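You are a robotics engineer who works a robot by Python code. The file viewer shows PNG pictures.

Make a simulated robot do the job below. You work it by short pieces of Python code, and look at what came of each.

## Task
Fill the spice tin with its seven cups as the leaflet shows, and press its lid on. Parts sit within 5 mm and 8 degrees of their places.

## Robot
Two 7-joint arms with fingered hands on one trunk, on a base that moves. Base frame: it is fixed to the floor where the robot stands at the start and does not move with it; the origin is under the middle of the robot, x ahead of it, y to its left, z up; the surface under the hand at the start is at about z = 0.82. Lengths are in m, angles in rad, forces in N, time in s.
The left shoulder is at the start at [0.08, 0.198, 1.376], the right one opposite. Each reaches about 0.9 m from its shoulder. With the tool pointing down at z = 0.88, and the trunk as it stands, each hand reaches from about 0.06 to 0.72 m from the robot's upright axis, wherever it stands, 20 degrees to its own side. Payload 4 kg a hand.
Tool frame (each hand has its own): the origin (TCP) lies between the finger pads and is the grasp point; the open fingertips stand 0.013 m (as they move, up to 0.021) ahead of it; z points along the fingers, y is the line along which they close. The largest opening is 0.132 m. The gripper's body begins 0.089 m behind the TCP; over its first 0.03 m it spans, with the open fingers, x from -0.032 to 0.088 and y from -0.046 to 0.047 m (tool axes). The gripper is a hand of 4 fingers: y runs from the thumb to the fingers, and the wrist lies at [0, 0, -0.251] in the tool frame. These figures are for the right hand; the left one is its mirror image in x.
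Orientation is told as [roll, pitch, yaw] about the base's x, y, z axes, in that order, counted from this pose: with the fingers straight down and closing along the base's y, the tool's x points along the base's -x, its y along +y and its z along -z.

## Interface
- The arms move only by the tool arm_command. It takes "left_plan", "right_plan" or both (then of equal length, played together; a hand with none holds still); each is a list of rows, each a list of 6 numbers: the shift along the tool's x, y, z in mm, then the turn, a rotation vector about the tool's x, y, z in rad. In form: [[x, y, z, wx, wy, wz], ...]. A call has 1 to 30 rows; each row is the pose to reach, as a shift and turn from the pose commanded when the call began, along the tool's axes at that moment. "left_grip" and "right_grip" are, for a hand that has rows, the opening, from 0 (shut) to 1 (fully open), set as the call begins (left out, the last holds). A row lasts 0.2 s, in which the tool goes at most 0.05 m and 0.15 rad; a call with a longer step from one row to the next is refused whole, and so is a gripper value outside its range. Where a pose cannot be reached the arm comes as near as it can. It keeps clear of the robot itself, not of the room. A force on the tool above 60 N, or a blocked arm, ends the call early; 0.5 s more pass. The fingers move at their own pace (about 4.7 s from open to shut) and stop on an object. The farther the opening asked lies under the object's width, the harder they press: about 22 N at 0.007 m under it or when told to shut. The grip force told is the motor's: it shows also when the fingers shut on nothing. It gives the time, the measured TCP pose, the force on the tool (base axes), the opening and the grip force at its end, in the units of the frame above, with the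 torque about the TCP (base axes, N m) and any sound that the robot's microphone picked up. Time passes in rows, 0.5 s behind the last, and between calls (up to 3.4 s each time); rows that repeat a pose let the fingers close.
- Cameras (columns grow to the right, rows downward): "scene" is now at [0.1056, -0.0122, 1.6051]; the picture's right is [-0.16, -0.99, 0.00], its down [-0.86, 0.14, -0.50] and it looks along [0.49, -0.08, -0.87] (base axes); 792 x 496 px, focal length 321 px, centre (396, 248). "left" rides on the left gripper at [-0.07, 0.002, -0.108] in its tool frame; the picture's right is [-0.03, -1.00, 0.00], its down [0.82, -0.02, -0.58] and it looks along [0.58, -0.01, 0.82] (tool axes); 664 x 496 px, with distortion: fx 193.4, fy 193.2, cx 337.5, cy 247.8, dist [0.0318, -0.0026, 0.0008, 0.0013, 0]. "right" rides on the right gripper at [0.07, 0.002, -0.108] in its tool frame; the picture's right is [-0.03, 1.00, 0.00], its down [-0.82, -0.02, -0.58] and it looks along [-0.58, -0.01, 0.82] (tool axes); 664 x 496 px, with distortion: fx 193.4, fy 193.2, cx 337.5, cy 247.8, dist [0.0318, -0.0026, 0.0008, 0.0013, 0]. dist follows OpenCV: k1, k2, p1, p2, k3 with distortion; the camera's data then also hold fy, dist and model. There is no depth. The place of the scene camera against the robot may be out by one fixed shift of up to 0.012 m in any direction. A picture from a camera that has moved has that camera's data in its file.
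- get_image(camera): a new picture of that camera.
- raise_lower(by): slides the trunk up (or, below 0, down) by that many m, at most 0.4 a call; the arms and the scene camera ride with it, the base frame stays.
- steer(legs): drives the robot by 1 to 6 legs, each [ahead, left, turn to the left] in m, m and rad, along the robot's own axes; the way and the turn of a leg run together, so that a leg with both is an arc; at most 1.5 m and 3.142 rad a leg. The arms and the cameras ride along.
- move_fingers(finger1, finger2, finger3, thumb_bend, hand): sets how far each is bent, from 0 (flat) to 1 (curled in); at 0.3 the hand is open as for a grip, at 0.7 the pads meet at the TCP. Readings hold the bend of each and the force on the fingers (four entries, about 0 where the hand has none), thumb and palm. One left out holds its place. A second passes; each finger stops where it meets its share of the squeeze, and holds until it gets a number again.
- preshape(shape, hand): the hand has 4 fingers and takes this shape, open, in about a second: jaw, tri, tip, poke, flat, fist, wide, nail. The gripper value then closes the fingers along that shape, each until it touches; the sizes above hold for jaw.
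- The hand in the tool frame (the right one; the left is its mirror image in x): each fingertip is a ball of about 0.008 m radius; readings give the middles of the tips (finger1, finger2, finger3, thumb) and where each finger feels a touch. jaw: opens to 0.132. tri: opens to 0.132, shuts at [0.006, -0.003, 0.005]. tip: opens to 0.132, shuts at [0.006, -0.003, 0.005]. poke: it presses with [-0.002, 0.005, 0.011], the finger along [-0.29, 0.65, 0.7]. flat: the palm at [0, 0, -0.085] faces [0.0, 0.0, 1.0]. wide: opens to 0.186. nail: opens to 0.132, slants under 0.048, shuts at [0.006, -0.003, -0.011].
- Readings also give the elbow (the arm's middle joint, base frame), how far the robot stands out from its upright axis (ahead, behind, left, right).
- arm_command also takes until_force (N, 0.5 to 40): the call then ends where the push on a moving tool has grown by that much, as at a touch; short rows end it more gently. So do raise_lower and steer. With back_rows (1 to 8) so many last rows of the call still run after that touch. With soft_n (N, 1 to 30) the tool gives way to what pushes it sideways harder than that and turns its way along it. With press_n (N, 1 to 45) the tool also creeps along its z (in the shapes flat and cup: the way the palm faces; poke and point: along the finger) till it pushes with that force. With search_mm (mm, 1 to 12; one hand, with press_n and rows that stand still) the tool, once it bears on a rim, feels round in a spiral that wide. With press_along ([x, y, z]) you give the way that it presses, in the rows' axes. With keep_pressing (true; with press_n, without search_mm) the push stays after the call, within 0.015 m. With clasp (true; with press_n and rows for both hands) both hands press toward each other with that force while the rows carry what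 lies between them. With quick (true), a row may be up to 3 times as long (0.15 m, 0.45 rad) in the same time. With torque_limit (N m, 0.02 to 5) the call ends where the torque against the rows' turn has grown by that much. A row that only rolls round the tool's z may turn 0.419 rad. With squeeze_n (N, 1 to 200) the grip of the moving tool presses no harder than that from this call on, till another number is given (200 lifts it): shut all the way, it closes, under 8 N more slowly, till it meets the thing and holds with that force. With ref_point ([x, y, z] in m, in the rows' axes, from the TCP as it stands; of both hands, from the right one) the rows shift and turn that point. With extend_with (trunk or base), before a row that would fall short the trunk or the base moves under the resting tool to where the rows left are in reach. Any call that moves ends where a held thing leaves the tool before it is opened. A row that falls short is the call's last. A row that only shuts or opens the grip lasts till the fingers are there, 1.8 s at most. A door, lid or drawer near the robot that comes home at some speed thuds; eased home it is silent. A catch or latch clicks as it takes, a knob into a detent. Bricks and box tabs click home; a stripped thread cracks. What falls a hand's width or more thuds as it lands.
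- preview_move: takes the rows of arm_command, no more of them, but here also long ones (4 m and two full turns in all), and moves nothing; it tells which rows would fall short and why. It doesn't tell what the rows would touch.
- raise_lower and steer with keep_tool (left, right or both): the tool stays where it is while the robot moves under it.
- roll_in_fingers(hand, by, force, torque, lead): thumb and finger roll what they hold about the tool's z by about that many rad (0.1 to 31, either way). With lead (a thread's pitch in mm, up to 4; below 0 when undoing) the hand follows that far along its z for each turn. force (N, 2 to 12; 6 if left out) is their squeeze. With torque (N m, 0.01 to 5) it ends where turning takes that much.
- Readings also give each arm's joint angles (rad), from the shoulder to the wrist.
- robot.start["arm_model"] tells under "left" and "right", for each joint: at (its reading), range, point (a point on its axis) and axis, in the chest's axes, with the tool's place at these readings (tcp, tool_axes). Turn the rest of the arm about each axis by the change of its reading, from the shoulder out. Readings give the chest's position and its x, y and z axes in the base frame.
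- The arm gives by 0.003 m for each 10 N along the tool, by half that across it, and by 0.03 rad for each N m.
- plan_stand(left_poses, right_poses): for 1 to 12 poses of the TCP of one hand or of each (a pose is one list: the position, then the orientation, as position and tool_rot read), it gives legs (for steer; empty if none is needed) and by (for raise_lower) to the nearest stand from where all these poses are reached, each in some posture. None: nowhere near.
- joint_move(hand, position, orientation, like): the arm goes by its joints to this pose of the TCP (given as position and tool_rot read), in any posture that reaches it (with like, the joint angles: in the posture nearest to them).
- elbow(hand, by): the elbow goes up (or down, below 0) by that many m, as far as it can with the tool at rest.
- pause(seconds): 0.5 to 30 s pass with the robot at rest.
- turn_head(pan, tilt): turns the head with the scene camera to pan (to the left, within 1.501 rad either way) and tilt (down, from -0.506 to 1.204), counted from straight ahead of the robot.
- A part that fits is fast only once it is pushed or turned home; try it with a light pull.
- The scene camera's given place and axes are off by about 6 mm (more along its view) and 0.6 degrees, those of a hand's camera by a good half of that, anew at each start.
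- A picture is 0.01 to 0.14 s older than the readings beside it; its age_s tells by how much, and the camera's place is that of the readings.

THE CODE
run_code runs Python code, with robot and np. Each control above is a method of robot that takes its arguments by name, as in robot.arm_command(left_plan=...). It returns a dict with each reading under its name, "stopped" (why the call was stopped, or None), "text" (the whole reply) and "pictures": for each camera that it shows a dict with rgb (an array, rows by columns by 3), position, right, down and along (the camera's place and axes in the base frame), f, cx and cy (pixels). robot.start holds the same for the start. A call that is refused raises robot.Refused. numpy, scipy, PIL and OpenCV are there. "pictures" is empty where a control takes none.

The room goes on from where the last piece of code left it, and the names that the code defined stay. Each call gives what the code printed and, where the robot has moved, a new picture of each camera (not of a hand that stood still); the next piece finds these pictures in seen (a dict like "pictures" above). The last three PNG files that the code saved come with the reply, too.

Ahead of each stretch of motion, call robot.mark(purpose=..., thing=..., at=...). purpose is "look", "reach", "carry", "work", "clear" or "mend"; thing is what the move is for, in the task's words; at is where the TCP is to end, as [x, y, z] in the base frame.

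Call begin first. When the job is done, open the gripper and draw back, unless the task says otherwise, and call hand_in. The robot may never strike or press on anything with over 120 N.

Request:
begin()

```text
The code runs in /workdir/runs/start0.
clock: 0.0
left_position: [0.3573, 0.1539, 1.0334]
left_tool_rot: [0.001, 0.001, 0.0]
left_contact_force: [0.3, -0.1, 0.5]
left_torque: [0.0, 0.03, 0.0]
left_width: 0.1318
left_grasp_force: 0.1
left_shape: jaw
left_bend: [0.3, 0.3, 0.3, 0.3]
left_finger forces: [0.0, 0.1, 0.0, 0.0, 0.1, 0.1]
left_fingertips: [[-0.0183, 0.0741, 0.0052], [0.0186, 0.074, 0.0059], [0.0185, -0.0722, 0.0054], [-0.0174, -0.0743, 0.0054]]
left_joint angles: [-0.157, -0.988, 1.66, 1.384, 1.866, 2.84, -2.69]
left_elbow: [0.074, 0.1997, 1.1744]
right_position: [0.3397, -0.1883, 1.0331]
right_tool_rot: [-0.001, 0.0, -0.001]
right_contact_force: [0.0, -0.1, -0.2]
right_torque: [0.01, -0.03, -0.02]
right_width: 0.1319
right_grasp_force: 0.1
right_shape: jaw
right_bend: [0.3, 0.3, 0.3, 0.3]
right_finger forces: [0.0, 0.0, 0.1, 0.1, 0.0, 0.0]
right_fingertips: [[0.0171, 0.0741, 0.0047], [-0.0184, 0.0734, 0.0054], [-0.0187, -0.0741, 0.0056], [0.0182, -0.074, 0.0054]]
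right_joint angles: [-0.031, -1.08, 1.642, 1.496, 1.859, 2.847, 0.321]
right_elbow: [0.0542, -0.1979, 1.1736]
trunk travel left (down, up): [-0.786, 0.054]
robot x, y, heading: [-0.0008, -0.0004, 0.003]
stands out: [0.451, 0.275, 0.28, 0.275]
chest position: [0.0011, 0.0005, 1.3753]
chest axes: [[1.0, 0.0, -0.0007], [0.0, 1.0, 0.0001], [0.0007, -0.0001, 1.0]]
head pan, tilt: [-0.162, 1.049]
at 0 s; pictures: scene, right, left
```

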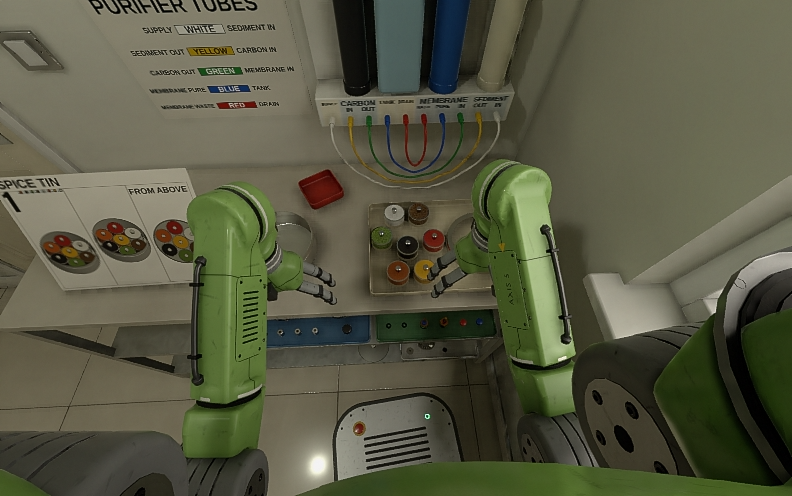

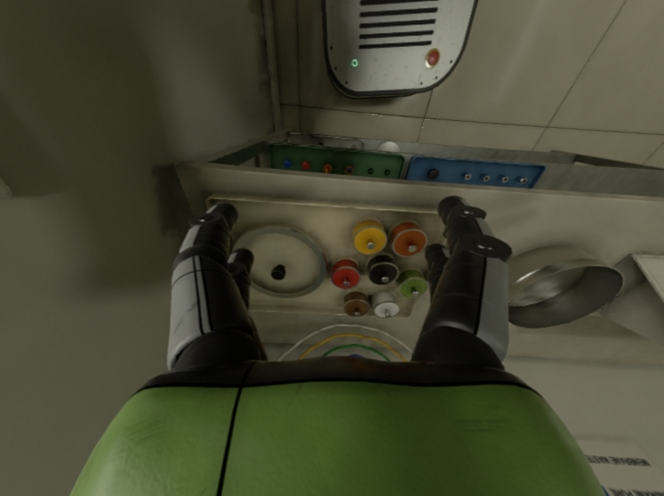

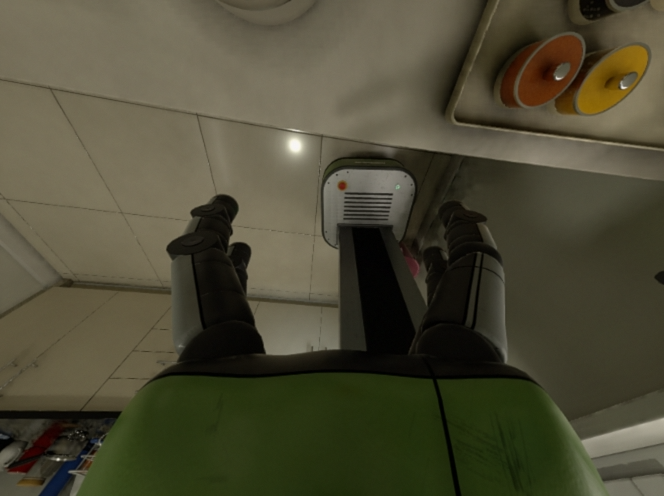

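```python
from PIL import Image
import cv2
P=robot.start['pictures']
for k,v in P.items():
    print(k,{a:(b if a!='rgb' else b.shape) for a,b in v.items()})
def crop(p,box,s,name):
    im=Image.fromarray(p['rgb'] if isinstance(p,dict) else p).crop(box)
    im=im.resize((int(im.width*s),int(im.height*s)),Image.BICUBIC); im.save(name)
crop(P['scene'],(0,160,220,300),6,'a.png')
crop(P['scene'],(250,160,520,320),5,'b.png')
crop(P['right'],(200,180,664,350),3,'c.png')
print(robot.start['arm_model'])
print([k for k in robot.start])
```

```text
scene {'position': array([ 0.1056, -0.0122,  1.6051]), 'right': array([-1.611e-01, -9.869e-01,  1.000e-04]), 'down': array([-0.8557,  0.1396, -0.4982]), 'along': array([ 0.4917, -0.0803, -0.8671]), 'f': 321.4, 'cx': 396.0, 'cy': 248.0, 'age_s': 0.029, 'rgb': (496, 792, 3)}
right {'position': array([ 0.2693, -0.1866,  1.1416]), 'right': array([ 0.0256,  0.9997, -0.0015]), 'down': array([ 0.816 , -0.02  ,  0.5778]), 'along': array([ 0.5776, -0.0161, -0.8161]), 'f': 193.4, 'cx': 337.5, 'cy': 247.8, 'fy': 193.2, 'dist': array([ 0.0318, -0.0026,  0.0008,  0.0013,  0.    ]), 'model': 'radial', 'age_s': 0.022, 'rgb': (496, 664, 3)}
left {'position': array([0.4272, 0.1568, 1.1403]), 'right': array([ 2.460e-02, -9.997e-01,  1.000e-04]), 'down': array([-0.8158, -0.02  ,  0.578 ]), 'along': array([-0.5778, -0.0143, -0.816 ]), 'f': 193.4, 'cx': 337.5, 'cy': 247.8, 'fy': 193.2, 'dist': array([ 0.0318, -0.0026,  0.0008,  0.0013,  0.    ]), 'model': 'radial', 'age_s': 0.028, 'rgb': (496, 664, 3)}
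{'left': {'at': [-0.15725, -0.98855, 1.65998, 1.38387, 1.86628, 2.83948, -2.68885], 'range': [[-1.8675, 1.8675], [-1.15192, 2.16421], [-0.45379, 1.65806], [0.03491, 2.56563], [-2.86234, 2.86234], [-2.86234, 2.86234], [-3.00197, 3.00197]], 'point': [[0.079, 0.1976, 0.1002], [0.079, 0.1976, 0.0002], [-0.0594, 0.2196, -0.0923], [0.0717, 0.1988, -0.2012], [0.1736, 0.1826, -0.1876], [0.3549, 0.1539, -0.0908], [0.3549, 0.1539, -0.1608]], 'axis': [[-0.0007, 0.0001, 1.0], [-0.1567, -0.9877, -0.0001], [-0.1567, -0.9877, -0.0001], [-0.1567, -0.9877, -0.0001], [-0.8737, 0.1386, -0.4664], [-0.7791, 0.3788, 0.4996], [-0.0007, 0.0001, 1.0]], 'slides': [False, False, False, False, False, False, False], 'tcp': [0.355, 0.1538, -0.3422], 'tool_axes': [[-1.0, -0.0001, -0.0007], [-0.0001, 1.0, -0.0001], [0.0007, -0.0001, -1.0]]}, 'right': {'at': [-0.03211, -1.08001, 1.64201, 1.49522, 1.85895, 2.84733, 0.32027], 'range': [[-1.8675, 1.8675], [-1.15192, 2.16421], [-0.45379, 1.65806], [0.03491, 2.56563], [-2.86234, 2.86234], [-2.86234, 2.86234], [-3.00197, 3.00197]], 'point': [[0.079, -0.1974, 0.1003], [0.079, -0.1975, 0.0002], [-0.0689, -0.2022, -0.0791], [0.0511, -0.1984, -0.2019], [0.1542, -0.1951, -0.188], [0.3374, -0.1892, -0.0909], [0.3375, -0.1892, -0.1609]], 'axis': [[0.0007, -0.0001, -1.0], [0.032, -0.9995, 0.0001], [0.032, -0.9995, 0.0001], [0.032, -0.9995, 0.0001], [0.8832, 0.0284, 0.4682], [0.8224, 0.2725, -0.4994], [0.0009, 0.0, -1.0]], 'slides': [False, False, False, False, False, False, False], 'tcp': [0.3376, -0.1892, -0.3422], 'tool_axes': [[-1.0, 0.0002, -0.0009], [0.0002, 1.0, 0.0], [0.0009, 0.0, -1.0]]}}
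['stopped', 'text', 'clock', 'left_position', 'left_tool_rot', 'left_contact_force', 'left_torque', 'left_width', 'left_grasp_force', 'left_shape', 'left_bend', 'left_finger forces', 'left_fingertips', 'left_joint angles', 'left_elbow', 'right_position', 'right_tool_rot', 'right_contact_force', 'right_torque', 'right_width', 'right_grasp_force', 'right_shape', 'right_bend', 'right_finger forces', 'right_fingertips', 'right_joint angles', 'right_elbow', 'trunk travel left (down, up)', 'robot x, y, heading', 'stands out', 'chest position', 'chest axes', 'head pan, tilt', 'pictures', 'arm_model']
at 0 s; pictures: a.png, b.png, c.png
```

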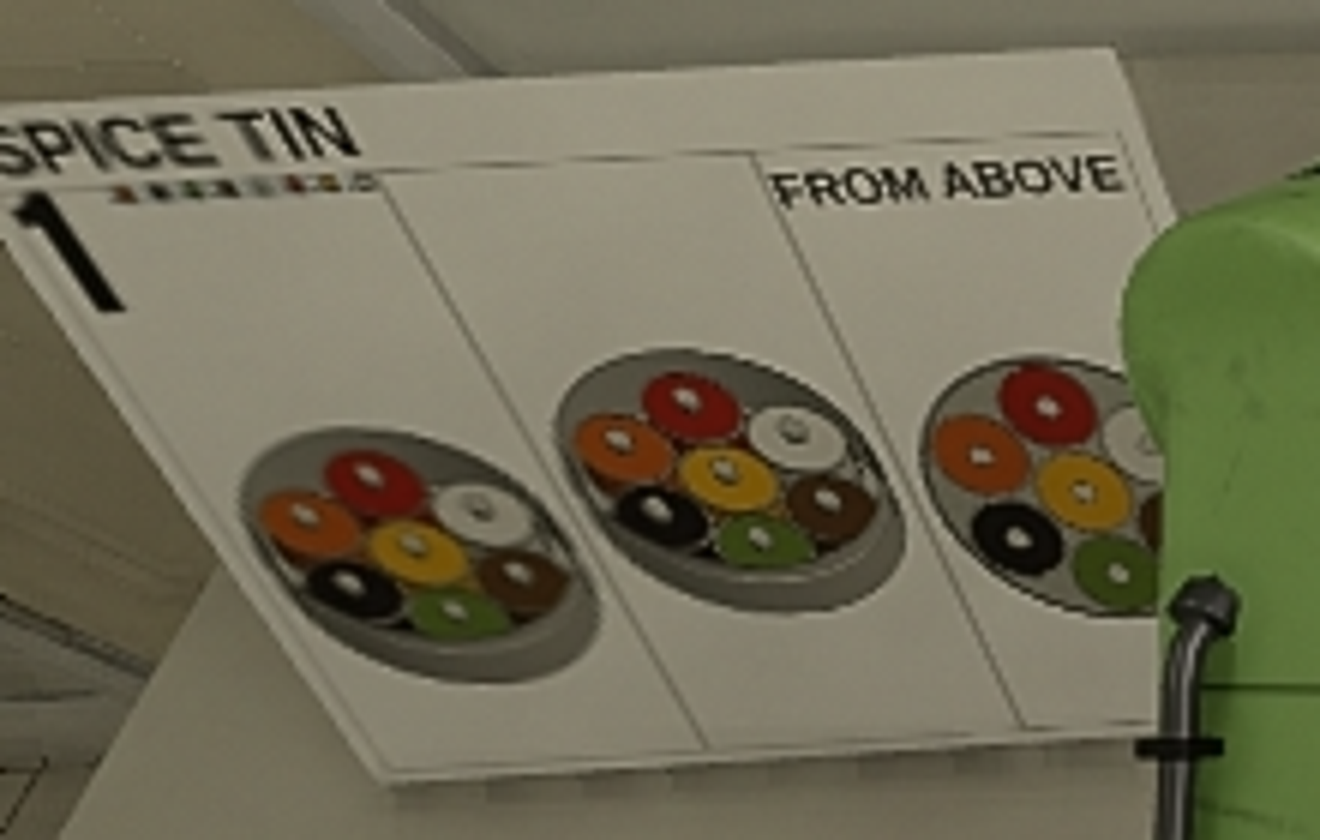

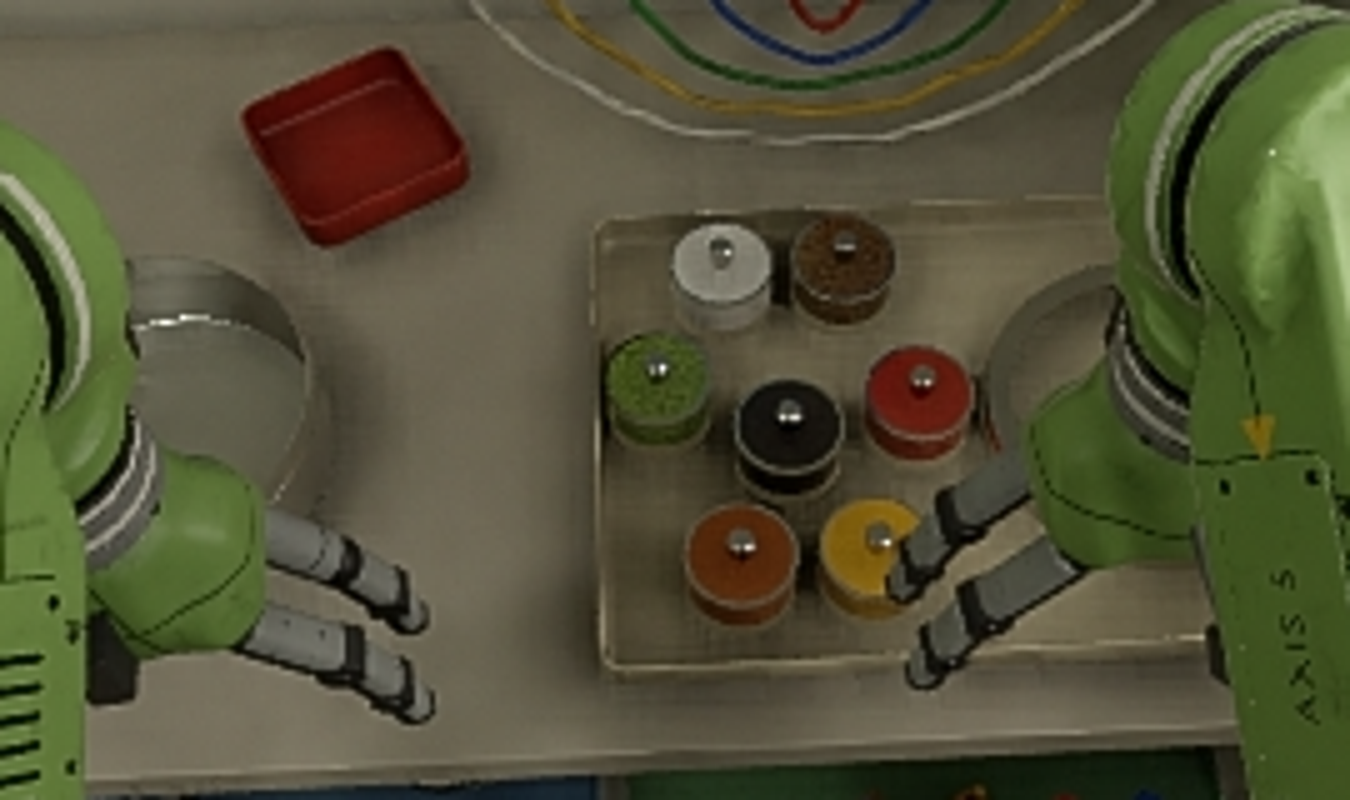

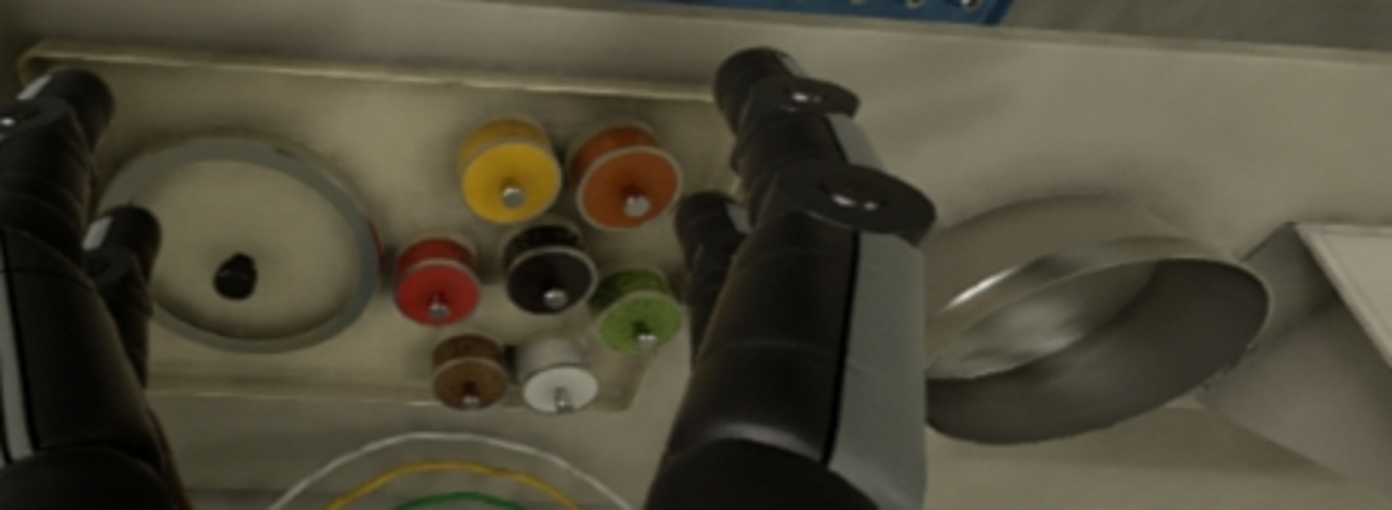

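```python
from scipy.spatial.transform import Rotation as Rot
def KD(p):
    K=np.array([[p['f'],0,p['cx']],[0,p.get('fy',p['f']),p['cy']],[0,0,1.]])
    return K,np.array(p.get('dist',np.zeros(5)),float)
def camR(p):
    M=np.array([p['right'],p['down'],p['along']],float).T
    U,_,V=np.linalg.svd(M); return U@V
def ray(p,u,v):
    K,D=KD(p)
    x=cv2.undistortPointsIter(np.array([[[u,v]]],float),K,D,None,None,(3,50,1e-9))[0,0]
    d=camR(p)@np.array([x[0],x[1],1]); return np.array(p['position']),d/np.linalg.norm(d)
def onz(p,u,v,z):
    o,d=ray(p,u,v); return o+d*(z-o[2])/d[2]
def proj(p,X):
    K,D=KD(p); X=np.atleast_2d(X)
    c=(X-p['position'])@camR(p)
    return cv2.projectPoints(c.astype(float),np.zeros(3),np.zeros(3),K,D)[0][:,0]
def tri(obs):
    A=np.zeros((3,3));b=np.zeros(3);rs=[]
    for p,u,v in obs:
        o,d=ray(p,u,v);M=np.eye(3)-np.outer(d,d);A+=M;b+=M@o;rs.append((o,M))
    X=np.linalg.solve(A,b);return X,[round(1000*np.linalg.norm(M@(X-o)),1) for o,M in rs]
np.set_printoptions(precision=4,suppress=True)
S=lambda x,y:(P['scene'],250+x/5,160+y/5)
Rr=lambda x,y:(P['right'],200+x/3,180+y/3)
obs={'white':[S(722,249),Rr(563,406)],'brown':[S(846,243),Rr(470,403)],'green':[S(657,367),Rr(646,340)],'black':[S(789,411),Rr(555,298)],'red':[S(923,377),Rr(437,310)],'orange':[S(741,541),Rr(636,205),(P['left'],563,71)],'yellow':[S(879,535),Rr(513,196),(P['left'],628,81)]}
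for k,o in obs.items(): print(k,*tri(o), *tri(o[:2]))
print(tri(obs['orange'][1:]),tri(obs['yellow'][1:]))
print('table edge',onz(P['scene'],0,330,.82),onz(P['scene'],490,307,.82))
print('tray',onz(*S(605,668),.835),onz(*S(598,225),.835),onz(*S(1200,640),.835))
print('leaflet',onz(P['scene'],64,290,.82),onz(P['scene'],190,283,.82))
for z in (.86,.87,.88):
    print(z,'tin',[onz(*S(*a),z) for a in [(170,258),(310,380),(275,495)]],[onz(*Rr(*a),z) for a in [(1268,300),(1030,442),(1180,252),(1000,297)]])
print('lid knob',onz(*Rr(234,280),.86))
crop(P['left'],(180,0,664,180),3,'a.png')
crop(P['scene'],(0,175,90,205),14,'b.png')
```

```text
white [ 0.6309 -0.0916  0.8873] [np.float64(3.1), np.float64(3.1)] [ 0.6309 -0.0916  0.8873] [np.float64(3.1), np.float64(3.1)]
brown [ 0.6214 -0.1586  0.8909] [np.float64(3.5), np.float64(3.5)] [ 0.6214 -0.1586  0.8909] [np.float64(3.5), np.float64(3.5)]
green [ 0.5605 -0.0467  0.8884] [np.float64(1.7), np.float64(1.7)] [ 0.5605 -0.0467  0.8884] [np.float64(1.7), np.float64(1.7)]
black [ 0.5203 -0.1097  0.8912] [np.float64(2.5), np.float64(2.5)] [ 0.5203 -0.1097  0.8912] [np.float64(2.5), np.float64(2.5)]
red [ 0.5288 -0.1812  0.8918] [np.float64(3.4), np.float64(3.4)] [ 0.5288 -0.1812  0.8918] [np.float64(3.4), np.float64(3.4)]
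orange [ 0.4605 -0.0701  0.8742] [np.float64(5.8), np.float64(3.6), np.float64(3.9)] [ 0.4518 -0.074   0.8909] [np.float64(1.0), np.float64(1.0)]
yellow [ 0.453  -0.1395  0.8734] [np.float64(6.1), np.float64(4.2), np.float64(3.7)] [ 0.4406 -0.1406  0.8971] [np.float64(1.6), np.float64(1.6)]
(array([ 0.4606, -0.0662,  0.8745]), [np.float64(1.6), np.float64(1.6)]) (array([ 0.453 , -0.1351,  0.8741]), [np.float64(1.7), np.float64(1.7)])
table edge [0.4782 0.9127 0.82  ] [ 0.3411 -0.2934  0.82  ]
tray [0.42   0.0011 0.835 ] [ 0.7016 -0.0295  0.835 ] [ 0.3858 -0.3036  0.835 ]
leaflet [0.5656 0.7941 0.82  ] [0.5331 0.4713 0.82  ]
0.86 tin [array([0.6982, 0.2155, 0.86  ]), array([0.6024, 0.1392, 0.86  ]), array([0.5337, 0.1596, 0.86  ])] [array([0.5558, 0.3448, 0.86  ]), array([0.7123, 0.2913, 0.86  ]), array([0.515 , 0.2664, 0.86  ]), array([0.5517, 0.1852, 0.86  ])]
0.87 tin [array([0.6902, 0.2125, 0.87  ]), array([0.5957, 0.1372, 0.87  ]), array([0.528 , 0.1573, 0.87  ])] [array([0.5457, 0.3259, 0.87  ]), array([0.6965, 0.2743, 0.87  ]), array([0.5063, 0.2503, 0.87  ]), array([0.5417, 0.172 , 0.87  ])]
0.88 tin [array([0.6823, 0.2094, 0.88  ]), array([0.5891, 0.1351, 0.88  ]), array([0.5222, 0.155 , 0.88  ])] [array([0.5355, 0.307 , 0.88  ]), array([0.6808, 0.2573, 0.88  ]), array([0.4976, 0.2342, 0.88  ]), array([0.5317, 0.1588, 0.88  ])]
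lid knob [ 0.5271 -0.3105  0.86  ]
at 0 s; pictures: a.png, b.png
```

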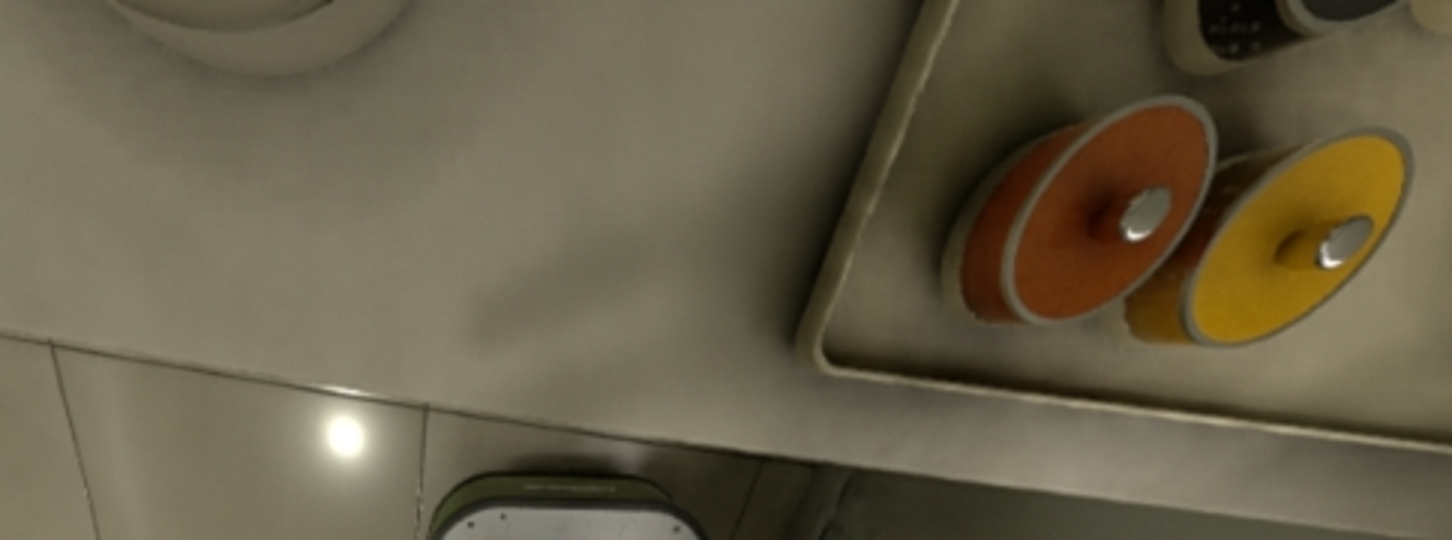

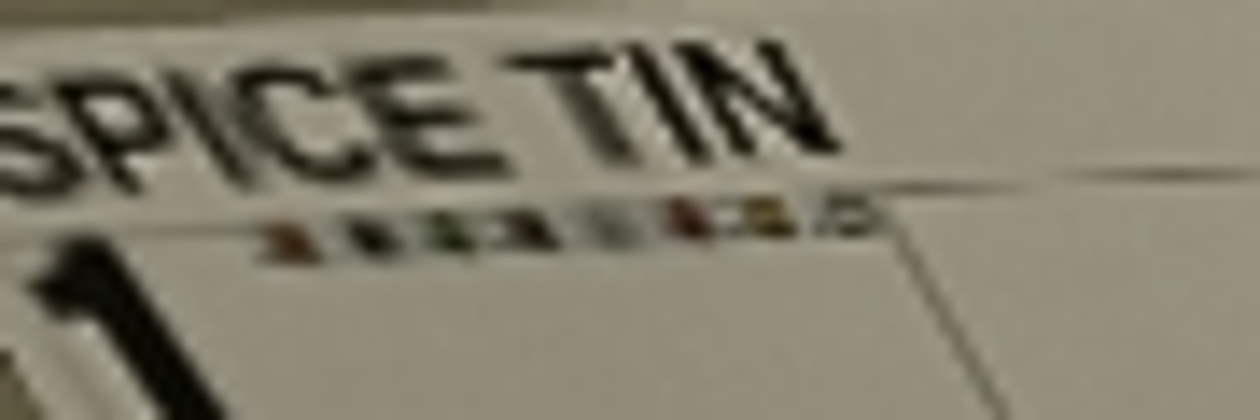

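```python
pts=[[0.63,-0.09,0.87],[0.62,-0.16,0.87],[0.45,-0.07,0.87],[0.52,-0.30,0.86],[0.66,0.23,0.87],[0.66,0.23,0.97],[0.63,0.28,0.87],[0.63,0.28,0.97],[0.54,0.22,0.87]]
for yaw in (0,0.8,-0.8):
    r=robot.plan_stand(right_poses=[p+[0,0,yaw] for p in pts]);print('R',yaw,r['text'])
r=robot.plan_stand(left_poses=[p+[0,0,0] for p in pts]);print('L',r['text'])
for z in (0.2,0.25,0.3,0.35): print('base front',z,onz(P['scene'],395,392,z),onz(P['scene'],333,440,z),onz(P['scene'],462,440,z))
print(tri([(P['scene'],359,429),(P['right'],433,58),(P['left'],342,186)]))
print(tri([(P['scene'],427,416),(P['right'],355,63),(P['left'],398,187)]))
print('shelf',tri([(P['scene'],347,328),(P['right'],433,174)]))
print('wall/table corner',onz(P['right'],175,165,.82), 'back',onz(P['scene'],300,166,.82))
print('purifier',tri([(P['scene'],412,188),(P['right'],350,325)]))
```

```text
R 0 legs: [[0.075, 0.15, 0.0], [0.0, 0.0, 0.524]]
by: 0.0
R 0.8 legs: [[0.075, 0.15, 0.0], [0.0, 0.0, 0.524]]
by: 0.0
R -0.8 legs: [[0.075, 0.15, 0.0], [0.0, 0.0, 0.524]]
by: 0.0
L legs: [[0.075, -0.075, 0.0], [0.0, 0.0, -0.262]]
by: -0.1
base front 0.2 [ 0.2458 -0.0311  0.2   ] [0.1201 0.2249 0.2   ] [ 0.0421 -0.253   0.2   ]
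base front 0.25 [ 0.2408 -0.0305  0.25  ] [0.1196 0.2165 0.25  ] [ 0.0444 -0.2444  0.25  ]
base front 0.3 [ 0.2358 -0.0298  0.3   ] [0.1191 0.208  0.3   ] [ 0.0467 -0.2359  0.3   ]
base front 0.35 [ 0.2308 -0.0291  0.35  ] [0.1186 0.1996 0.35  ] [ 0.0489 -0.2273  0.35  ]
(array([0.1424, 0.1264, 0.2402]), [np.float64(6.3), np.float64(4.6), np.float64(2.5)])
(array([ 0.144 , -0.1311,  0.242 ]), [np.float64(6.1), np.float64(5.9), np.float64(1.1)])
shelf (array([0.4397, 0.1033, 0.5145]), [np.float64(0.4), np.float64(0.4)])
wall/table corner [ 0.3344 -0.4391  0.82  ] back [0.91   0.1776 0.82  ]
purifier (array([ 0.7477, -0.1665,  0.8316]), [np.float64(1.2), np.float64(1.2)])
at 0 s; pictures: scene
```

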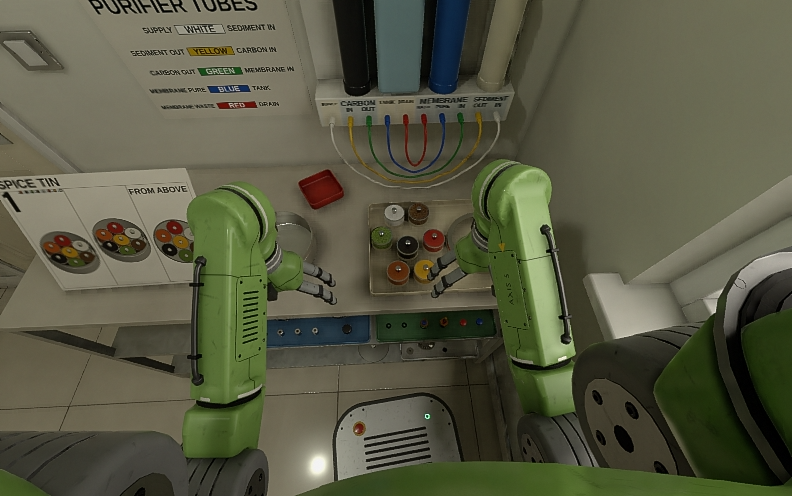

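```python
from scipy.optimize import least_squares
AM=robot.start['arm_model']
def fk(hand,q):
    m=AM[hand];R=np.eye(3);t=np.zeros(3);pts=[]
    for i in range(7):
        a=np.array(m['axis'][i]);a/=np.linalg.norm(a);p=np.array(m['point'][i])
        pts.append(R@p+t)
        Ri=Rot.from_rotvec(a*(q[i]-m['at'][i])).as_matrix()
        t=R@(p-Ri@p)+t;R=R@Ri
    return R@np.array(m['tcp'])+t,R@np.array(m['tool_axes']).T,np.array(pts)
R0=np.diag([-1.,1,-1])
def toolR(rpy): return Rot.from_euler('xyz',rpy).as_matrix()@R0
def ik(hand,pos,R,base,q0=None):
    m=AM[hand];bx,by,bh,cz=base
    B=Rot.from_euler('z',bh).as_matrix()
    p=B.T@(np.array(pos)-[bx,by,cz]);Rt=B.T@R
    lo,hi=np.array(m['range']).T
    q0=np.clip(np.array(m['at'] if q0 is None else q0),lo+1e-3,hi-1e-3)
    def f(q):
        a,b,_=fk(hand,q);return np.r_[(a-p),0.3*Rot.from_matrix(b@Rt.T).as_rotvec(),0.002*(q-q0)]
    s=least_squares(f,q0,bounds=(lo,hi));return s.x,np.linalg.norm(s.fun[:6])
for base in [(0.07,0.22,0,1.375),(0.08,0.25,0.0,1.375),(0.08,0.25,0.0,1.32)]:
    print(base)
    for p in pts:
        q,e=ik('right',p,toolR([0,0,0]),base);print(p,q.round(2),round(e*1000,1))
# leaflet rectification
c=np.array([[0,100],[1112,48],[1300,720],[385,783]],float)
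src=np.float32([[383,175],[752,153],[1025,727],[708,748]])/6+np.float32([0,160])
dst=np.float32([[450,150],[850,150],[850,950],[450,950]])
H=cv2.getPerspectiveTransform(src-0.5,dst)
Image.fromarray(cv2.warpPerspective(P['scene']['rgb'],H,(1350,1000),flags=cv2.INTER_CUBIC)).save('a.png')
```

```text
(0.07, 0.22, 0, 1.375)
[0.63, -0.09, 0.87] [0.23 0.2  0.68 0.76 2.47 2.03 0.66] 0.1
[0.62, -0.16, 0.87] [0.37 0.26 0.65 0.72 2.48 2.   0.54] 0.1
[0.45, -0.07, 0.87] [ 0.3  -0.63  1.1   1.28  2.39  2.16  0.52] 0.0
[0.52, -0.3, 0.86] [0.72 0.19 0.7  0.73 2.49 1.98 0.2 ] 0.1
[0.66, 0.23, 0.87] [-0.39  0.56  0.38  0.6   2.54  1.88  1.36] 0.2
[0.66, 0.23, 0.97] [-0.39  0.5   0.59  0.72  2.31  2.28  1.13] 0.1
[0.63, 0.28, 0.87] [-0.49  0.52  0.41  0.63  2.53  1.9   1.45] 0.1
[0.63, 0.28, 0.97] [-0.49  0.47  0.61  0.75  2.3   2.31  1.22] 0.1
[0.54, 0.22, 0.87] [-0.47 -0.06  0.81  0.97  2.4   2.14  1.3 ] 0.1
(0.08, 0.25, 0.0, 1.375)
[0.63, -0.09, 0.87] [0.29 0.19 0.7  0.76 2.46 2.03 0.6 ] 0.1
[0.62, -0.16, 0.87] [0.43 0.28 0.64 0.71 2.48 1.99 0.48] 0.1
[0.45, -0.07, 0.87] [ 0.4  -0.64  1.11  1.26  2.39  2.16  0.42] 0.0
[0.52, -0.3, 0.86] [0.77 0.26 0.64 0.69 2.5  1.95 0.16] 0.1
[0.66, 0.23, 0.87] [-0.34  0.43  0.49  0.67  2.51  1.95  1.28] 0.1
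[0.66, 0.23, 0.97] [-0.34  0.39  0.68  0.78  2.27  2.35  1.04] 0.1
[0.63, 0.28, 0.87] [-0.45  0.38  0.53  0.71  2.49  1.97  1.37] 0.1
[0.63, 0.28, 0.97] [-0.45  0.35  0.71  0.82  2.24  2.38  1.12] 0.1
[0.54, 0.22, 0.87] [-0.41 -0.16  0.87  1.04  2.39  2.17  1.23] 0.1
(0.08, 0.25, 0.0, 1.32)
[0.63, -0.09, 0.87] [0.29 0.16 0.81 0.81 2.34 2.24 0.47] 0.1
[0.62, -0.16, 0.87] [0.43 0.24 0.76 0.76 2.36 2.2  0.36] 0.1
[0.45, -0.07, 0.87] [ 0.4  -0.68  1.24  1.31  2.24  2.38  0.27] 0.0
[0.52, -0.3, 0.86] [0.77 0.22 0.78 0.74 2.39 2.16 0.05] 0.1
[0.66, 0.23, 0.87] [-0.34  0.39  0.61  0.74  2.39  2.17  1.15] 0.1
[0.66, 0.23, 0.97] [-0.34  0.41  0.76  0.8   2.08  2.6   0.85] 0.1
[0.63, 0.28, 0.87] [-0.45  0.34  0.64  0.78  2.37  2.2   1.25] 0.1
[0.63, 0.28, 0.97] [-0.45  0.37  0.78  0.83  2.04  2.64  0.92] 0.1
[0.54, 0.22, 0.87] [-0.41 -0.17  0.96  1.1   2.22  2.41  1.06] 0.0
at 0 s; pictures: a.png
```

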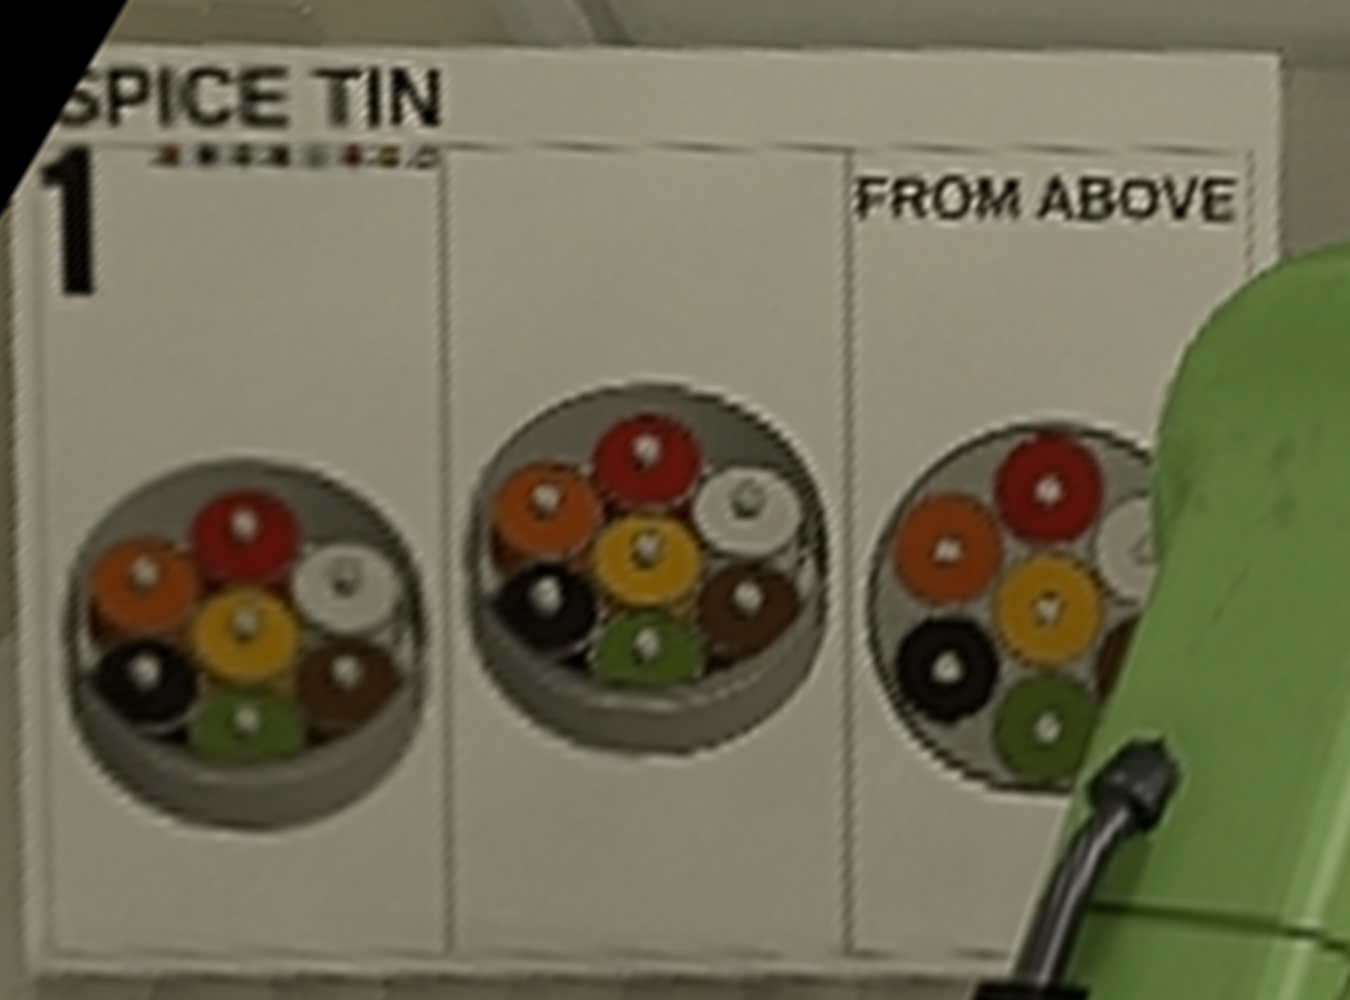

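```python
LOG=[]
def show(r,h='right'):
    for k in ['stopped','clock',h+'_position',h+'_tool_rot',h+'_contact_force',h+'_torque',h+'_width',h+'_grasp_force',h+'_bend',h+'_finger forces',h+'_fingertips','robot x, y, heading','chest position']:
        print(k,r.get(k),end='; ')
    print()
    for k in r:
        if k not in robot.start: print('  +',k,r[k])
robot.mark(purpose='reach',thing='cups and spice tin',at=[0.41,0.04,1.033])
r=robot.steer(legs=[[0.07,0.23,0]])
print(r['text'])
```

```text
clock: 2.0
left_position: [0.4239, 0.376, 1.0336]
left_tool_rot: [0.004, 0.0, 0.004]
left_contact_force: [0.5, 0.5, -0.5]
left_torque: [0.02, -0.02, 0.0]
left_width: 0.1318
left_grasp_force: 0.0
left_shape: jaw
left_bend: [0.3, 0.3, 0.3, 0.3]
left_finger forces: [0.0, 0.1, 0.1, 0.0, 0.0, 0.0]
left_fingertips: [[-0.0183, 0.0741, 0.0052], [0.0186, 0.074, 0.0059], [0.0185, -0.0722, 0.0054], [-0.0174, -0.0743, 0.0054]]
left_joint angles: [-0.157, -0.988, 1.66, 1.382, 1.866, 2.84, -2.688]
left_elbow: [0.1394, 0.4224, 1.1774]
right_position: [0.4069, 0.0336, 1.0322]
right_tool_rot: [0.003, -0.001, 0.003]
right_contact_force: [-0.7, -0.1, 1.3]
right_torque: [0.01, 0.01, -0.02]
right_width: 0.1319
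right_grasp_force: 0.0
right_shape: jaw
right_bend: [0.3, 0.3, 0.3, 0.3]
right_finger forces: [0.0, 0.0, 0.0, 0.1, 0.0, 0.0]
right_fingertips: [[0.0171, 0.0741, 0.0047], [-0.0184, 0.0734, 0.0054], [-0.0187, -0.0741, 0.0056], [0.0182, -0.074, 0.0054]]
right_joint angles: [-0.031, -1.08, 1.642, 1.494, 1.859, 2.847, 0.321]
right_elbow: [0.1211, 0.025, 1.1728]
trunk travel left (down, up): [-0.786, 0.054]
robot x, y, heading: [0.0685, 0.2243, 0.003]
stands out: [0.45, 0.275, 0.276, 0.275]
chest position: [0.0683, 0.2204, 1.3765]
chest axes: [[1.0, 0.0037, 0.0004], [-0.0037, 1.0, 0.0032], [-0.0004, -0.0032, 1.0]]
head pan, tilt: [-0.162, 1.049]
at 2 s; pictures: scene, right, left
```

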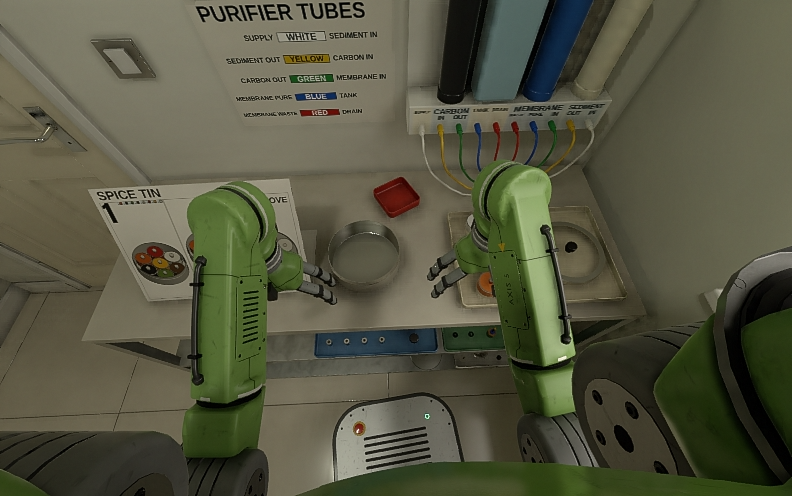

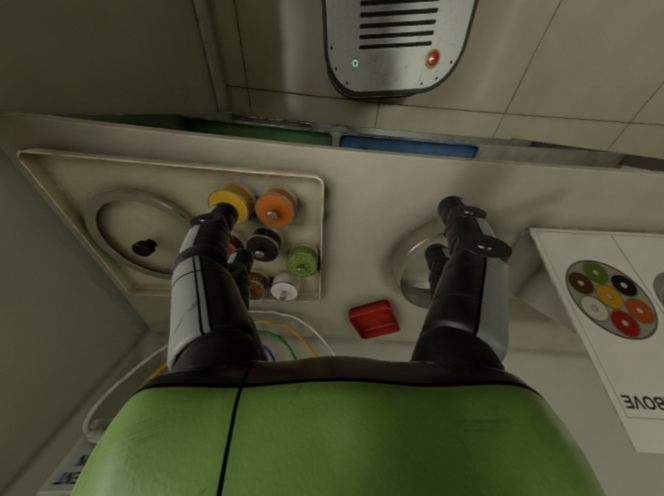

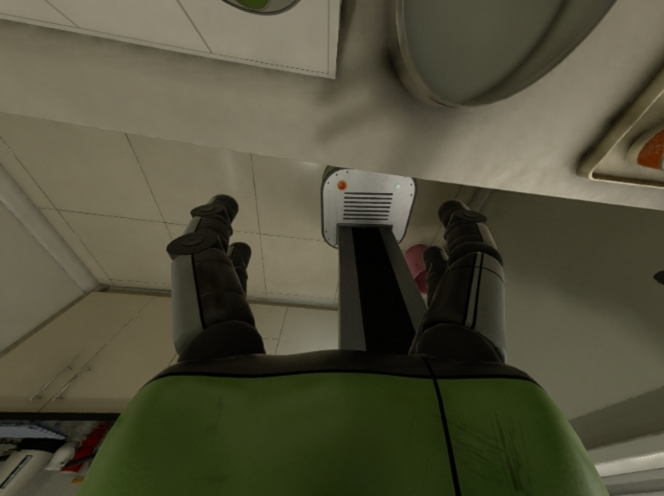

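```python
P1=dict(seen)
for k,v in P1.items(): print(k,v['position'],v['right'],v['along'])
crop(P1['scene'],(310,205,420,305),9,'a.png')
crop(P1['scene'],(520,195,640,310),8,'b.png')
crop(P1['right'],(60,160,340,320),5,'c.png')
r=robot.get_image(camera='right');print(r['text']); print(r.keys())
```

```text
scene [0.1721 0.2075 1.6052] [-0.1577 -0.9875 -0.0033] [ 0.4929 -0.0758 -0.8668]
right [0.3379 0.0347 1.1404] [0.0206 0.9998 0.0034] [ 0.5762 -0.009  -0.8173]
left [0.4929 0.3782 1.1411] [ 0.0299 -0.9996 -0.0035] [-0.5778 -0.0144 -0.816 ]
taken
dict_keys(['stopped', 'text', 'taken', 'pictures'])
at 2 s; pictures: a.png, b.png, c.png
```

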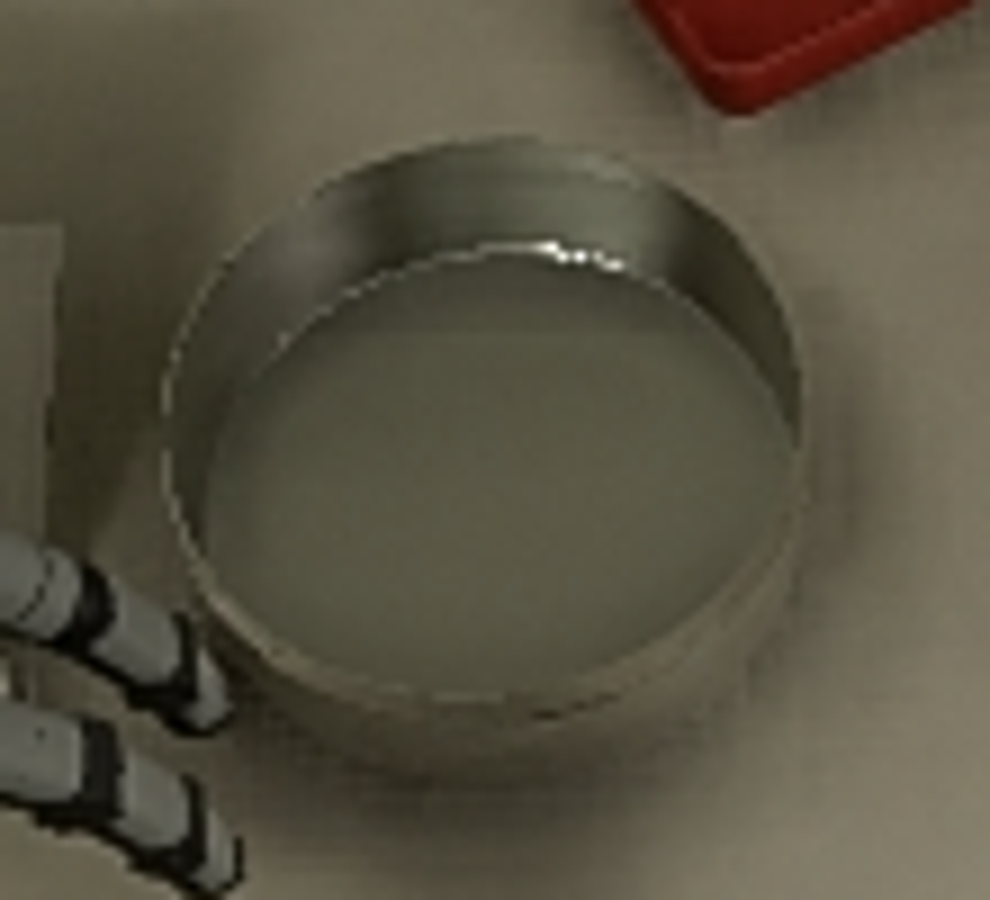

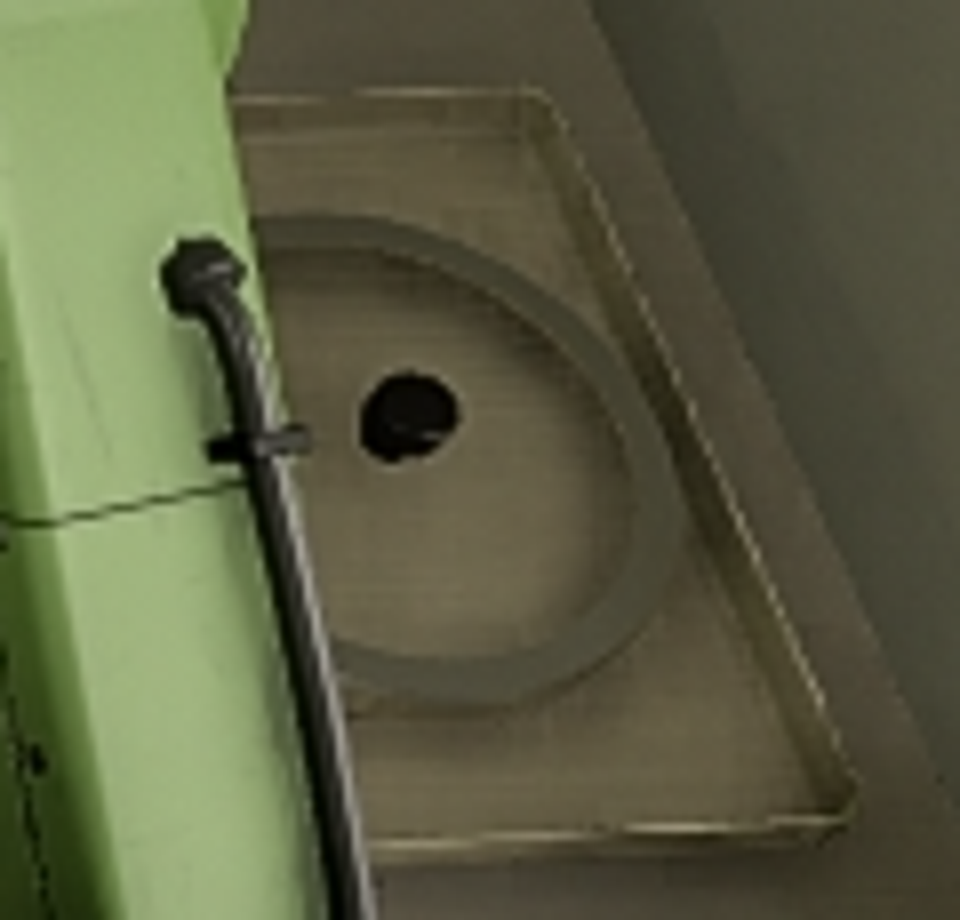

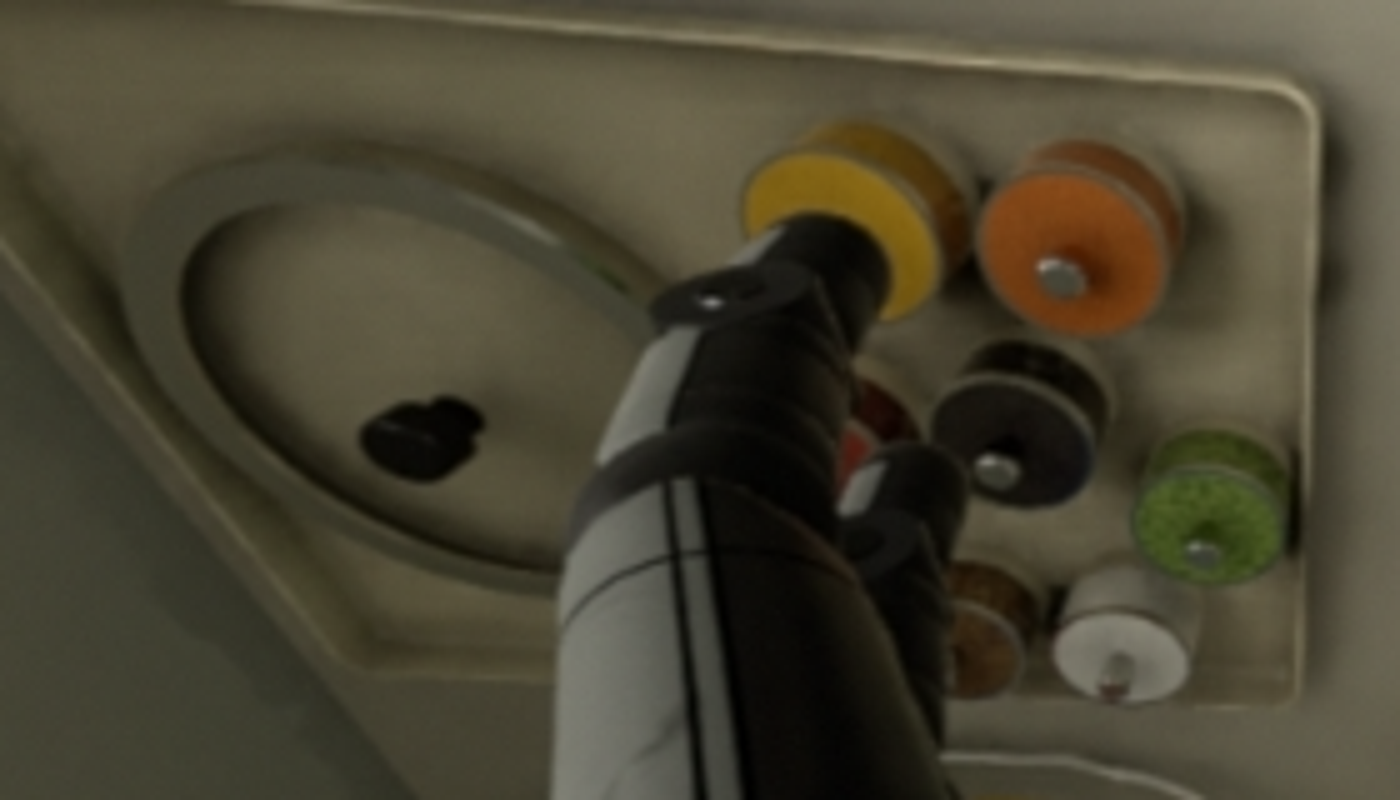

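```python
def circfit(X):
    X=np.array(X)[:,:2];A=np.c_[2*X,np.ones(len(X))];s=np.linalg.lstsq(A,(X**2).sum(1),rcond=None)[0]
    R=np.sqrt(s[2]+s[:2]@s[:2]);return s[:2],R,np.std(np.linalg.norm(X-s[:2],axis=1)-R)
rim=[(500,137),(320,185),(220,275),(166,420),(200,585),(330,690),(480,722),(640,690),(770,570),(805,420),(745,265),(640,172)]
bot=[(520,245),(380,275),(280,340),(620,263),(730,335),(790,440),(205,500)]
for z in (.87,.88,.89): print(z,circfit([onz(P1['scene'],310+x/9,205+y/9,z) for x,y in rim]))
for z in (.815,.825,.835): print(z,circfit([onz(P1['scene'],310+x/9,205+y/9,z) for x,y in bot]))
R1=lambda x,y:(P1['right'],60+x/5,160+y/5)
for k,o in {'orange':R1(1061,278),'black':R1(996,472),'green':R1(1202,556),'white':R1(1114,692)}.items(): print(k,tri([o,obs[k][1]]))
print('lid',tri([R1(412,448),Rr(234,283)]))
robot.mark(purpose='reach',thing='orange cup',at=[0.463,-0.067,0.872])
r=robot.preshape(shape='tip',hand='right');show(r)
```

```text
0.87 (array([0.5938, 0.2279]), np.float64(0.09573893193561553), np.float64(0.002185754023871146))
0.88 (array([0.5881, 0.2277]), np.float64(0.0944367157776251), np.float64(0.0021560239636988065))
0.89 (array([0.5823, 0.2274]), np.float64(0.09313449961963138), np.float64(0.002126293903526441))
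0.815 (array([0.597 , 0.2278]), np.float64(0.09122451682713872), np.float64(0.0003412017262121524))
0.825 (array([0.5917, 0.2276]), np.float64(0.09007006837324046), np.float64(0.00033688381016291647))
0.835 (array([0.5863, 0.2273]), np.float64(0.08891561991934248), np.float64(0.0003325658941136512))
orange (array([ 0.4645, -0.0655,  0.8724]), [np.float64(0.4), np.float64(0.4)])
black (array([ 0.5362, -0.103 ,  0.8733]), [np.float64(0.6), np.float64(0.6)])
green (array([ 0.5768, -0.0376,  0.873 ]), [np.float64(0.6), np.float64(0.6)])
white (array([ 0.6515, -0.0837,  0.8715]), [np.float64(1.1), np.float64(1.1)])
lid (array([ 0.5351, -0.3136,  0.8543]), [np.float64(0.1), np.float64(0.1)])
stopped None; clock 2.9; right_position [0.408, 0.0372, 1.0347]; right_tool_rot [0.0, 0.004, 0.003]; right_contact_force [0.0, 0.4, 0.2]; right_torque [-0.01, -0.01, 0.0]; right_width 0.1319; right_grasp_force 0.2; right_bend [0.3, 0.3, 0.3, 0.3]; right_finger forces [0.0, 0.0, 0.0, 0.0, 0.1, 0.1]; right_fingertips [[0.0171, 0.0741, 0.0047], [-0.0184, 0.0734, 0.0054], [-0.0187, -0.0741, 0.0056], [0.0182, -0.074, 0.0054]]; robot x, y, heading [0.0687, 0.2247, 0.003]; chest position [0.0689, 0.2245, 1.3756];
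at 3 s; pictures: scene, right, left
```

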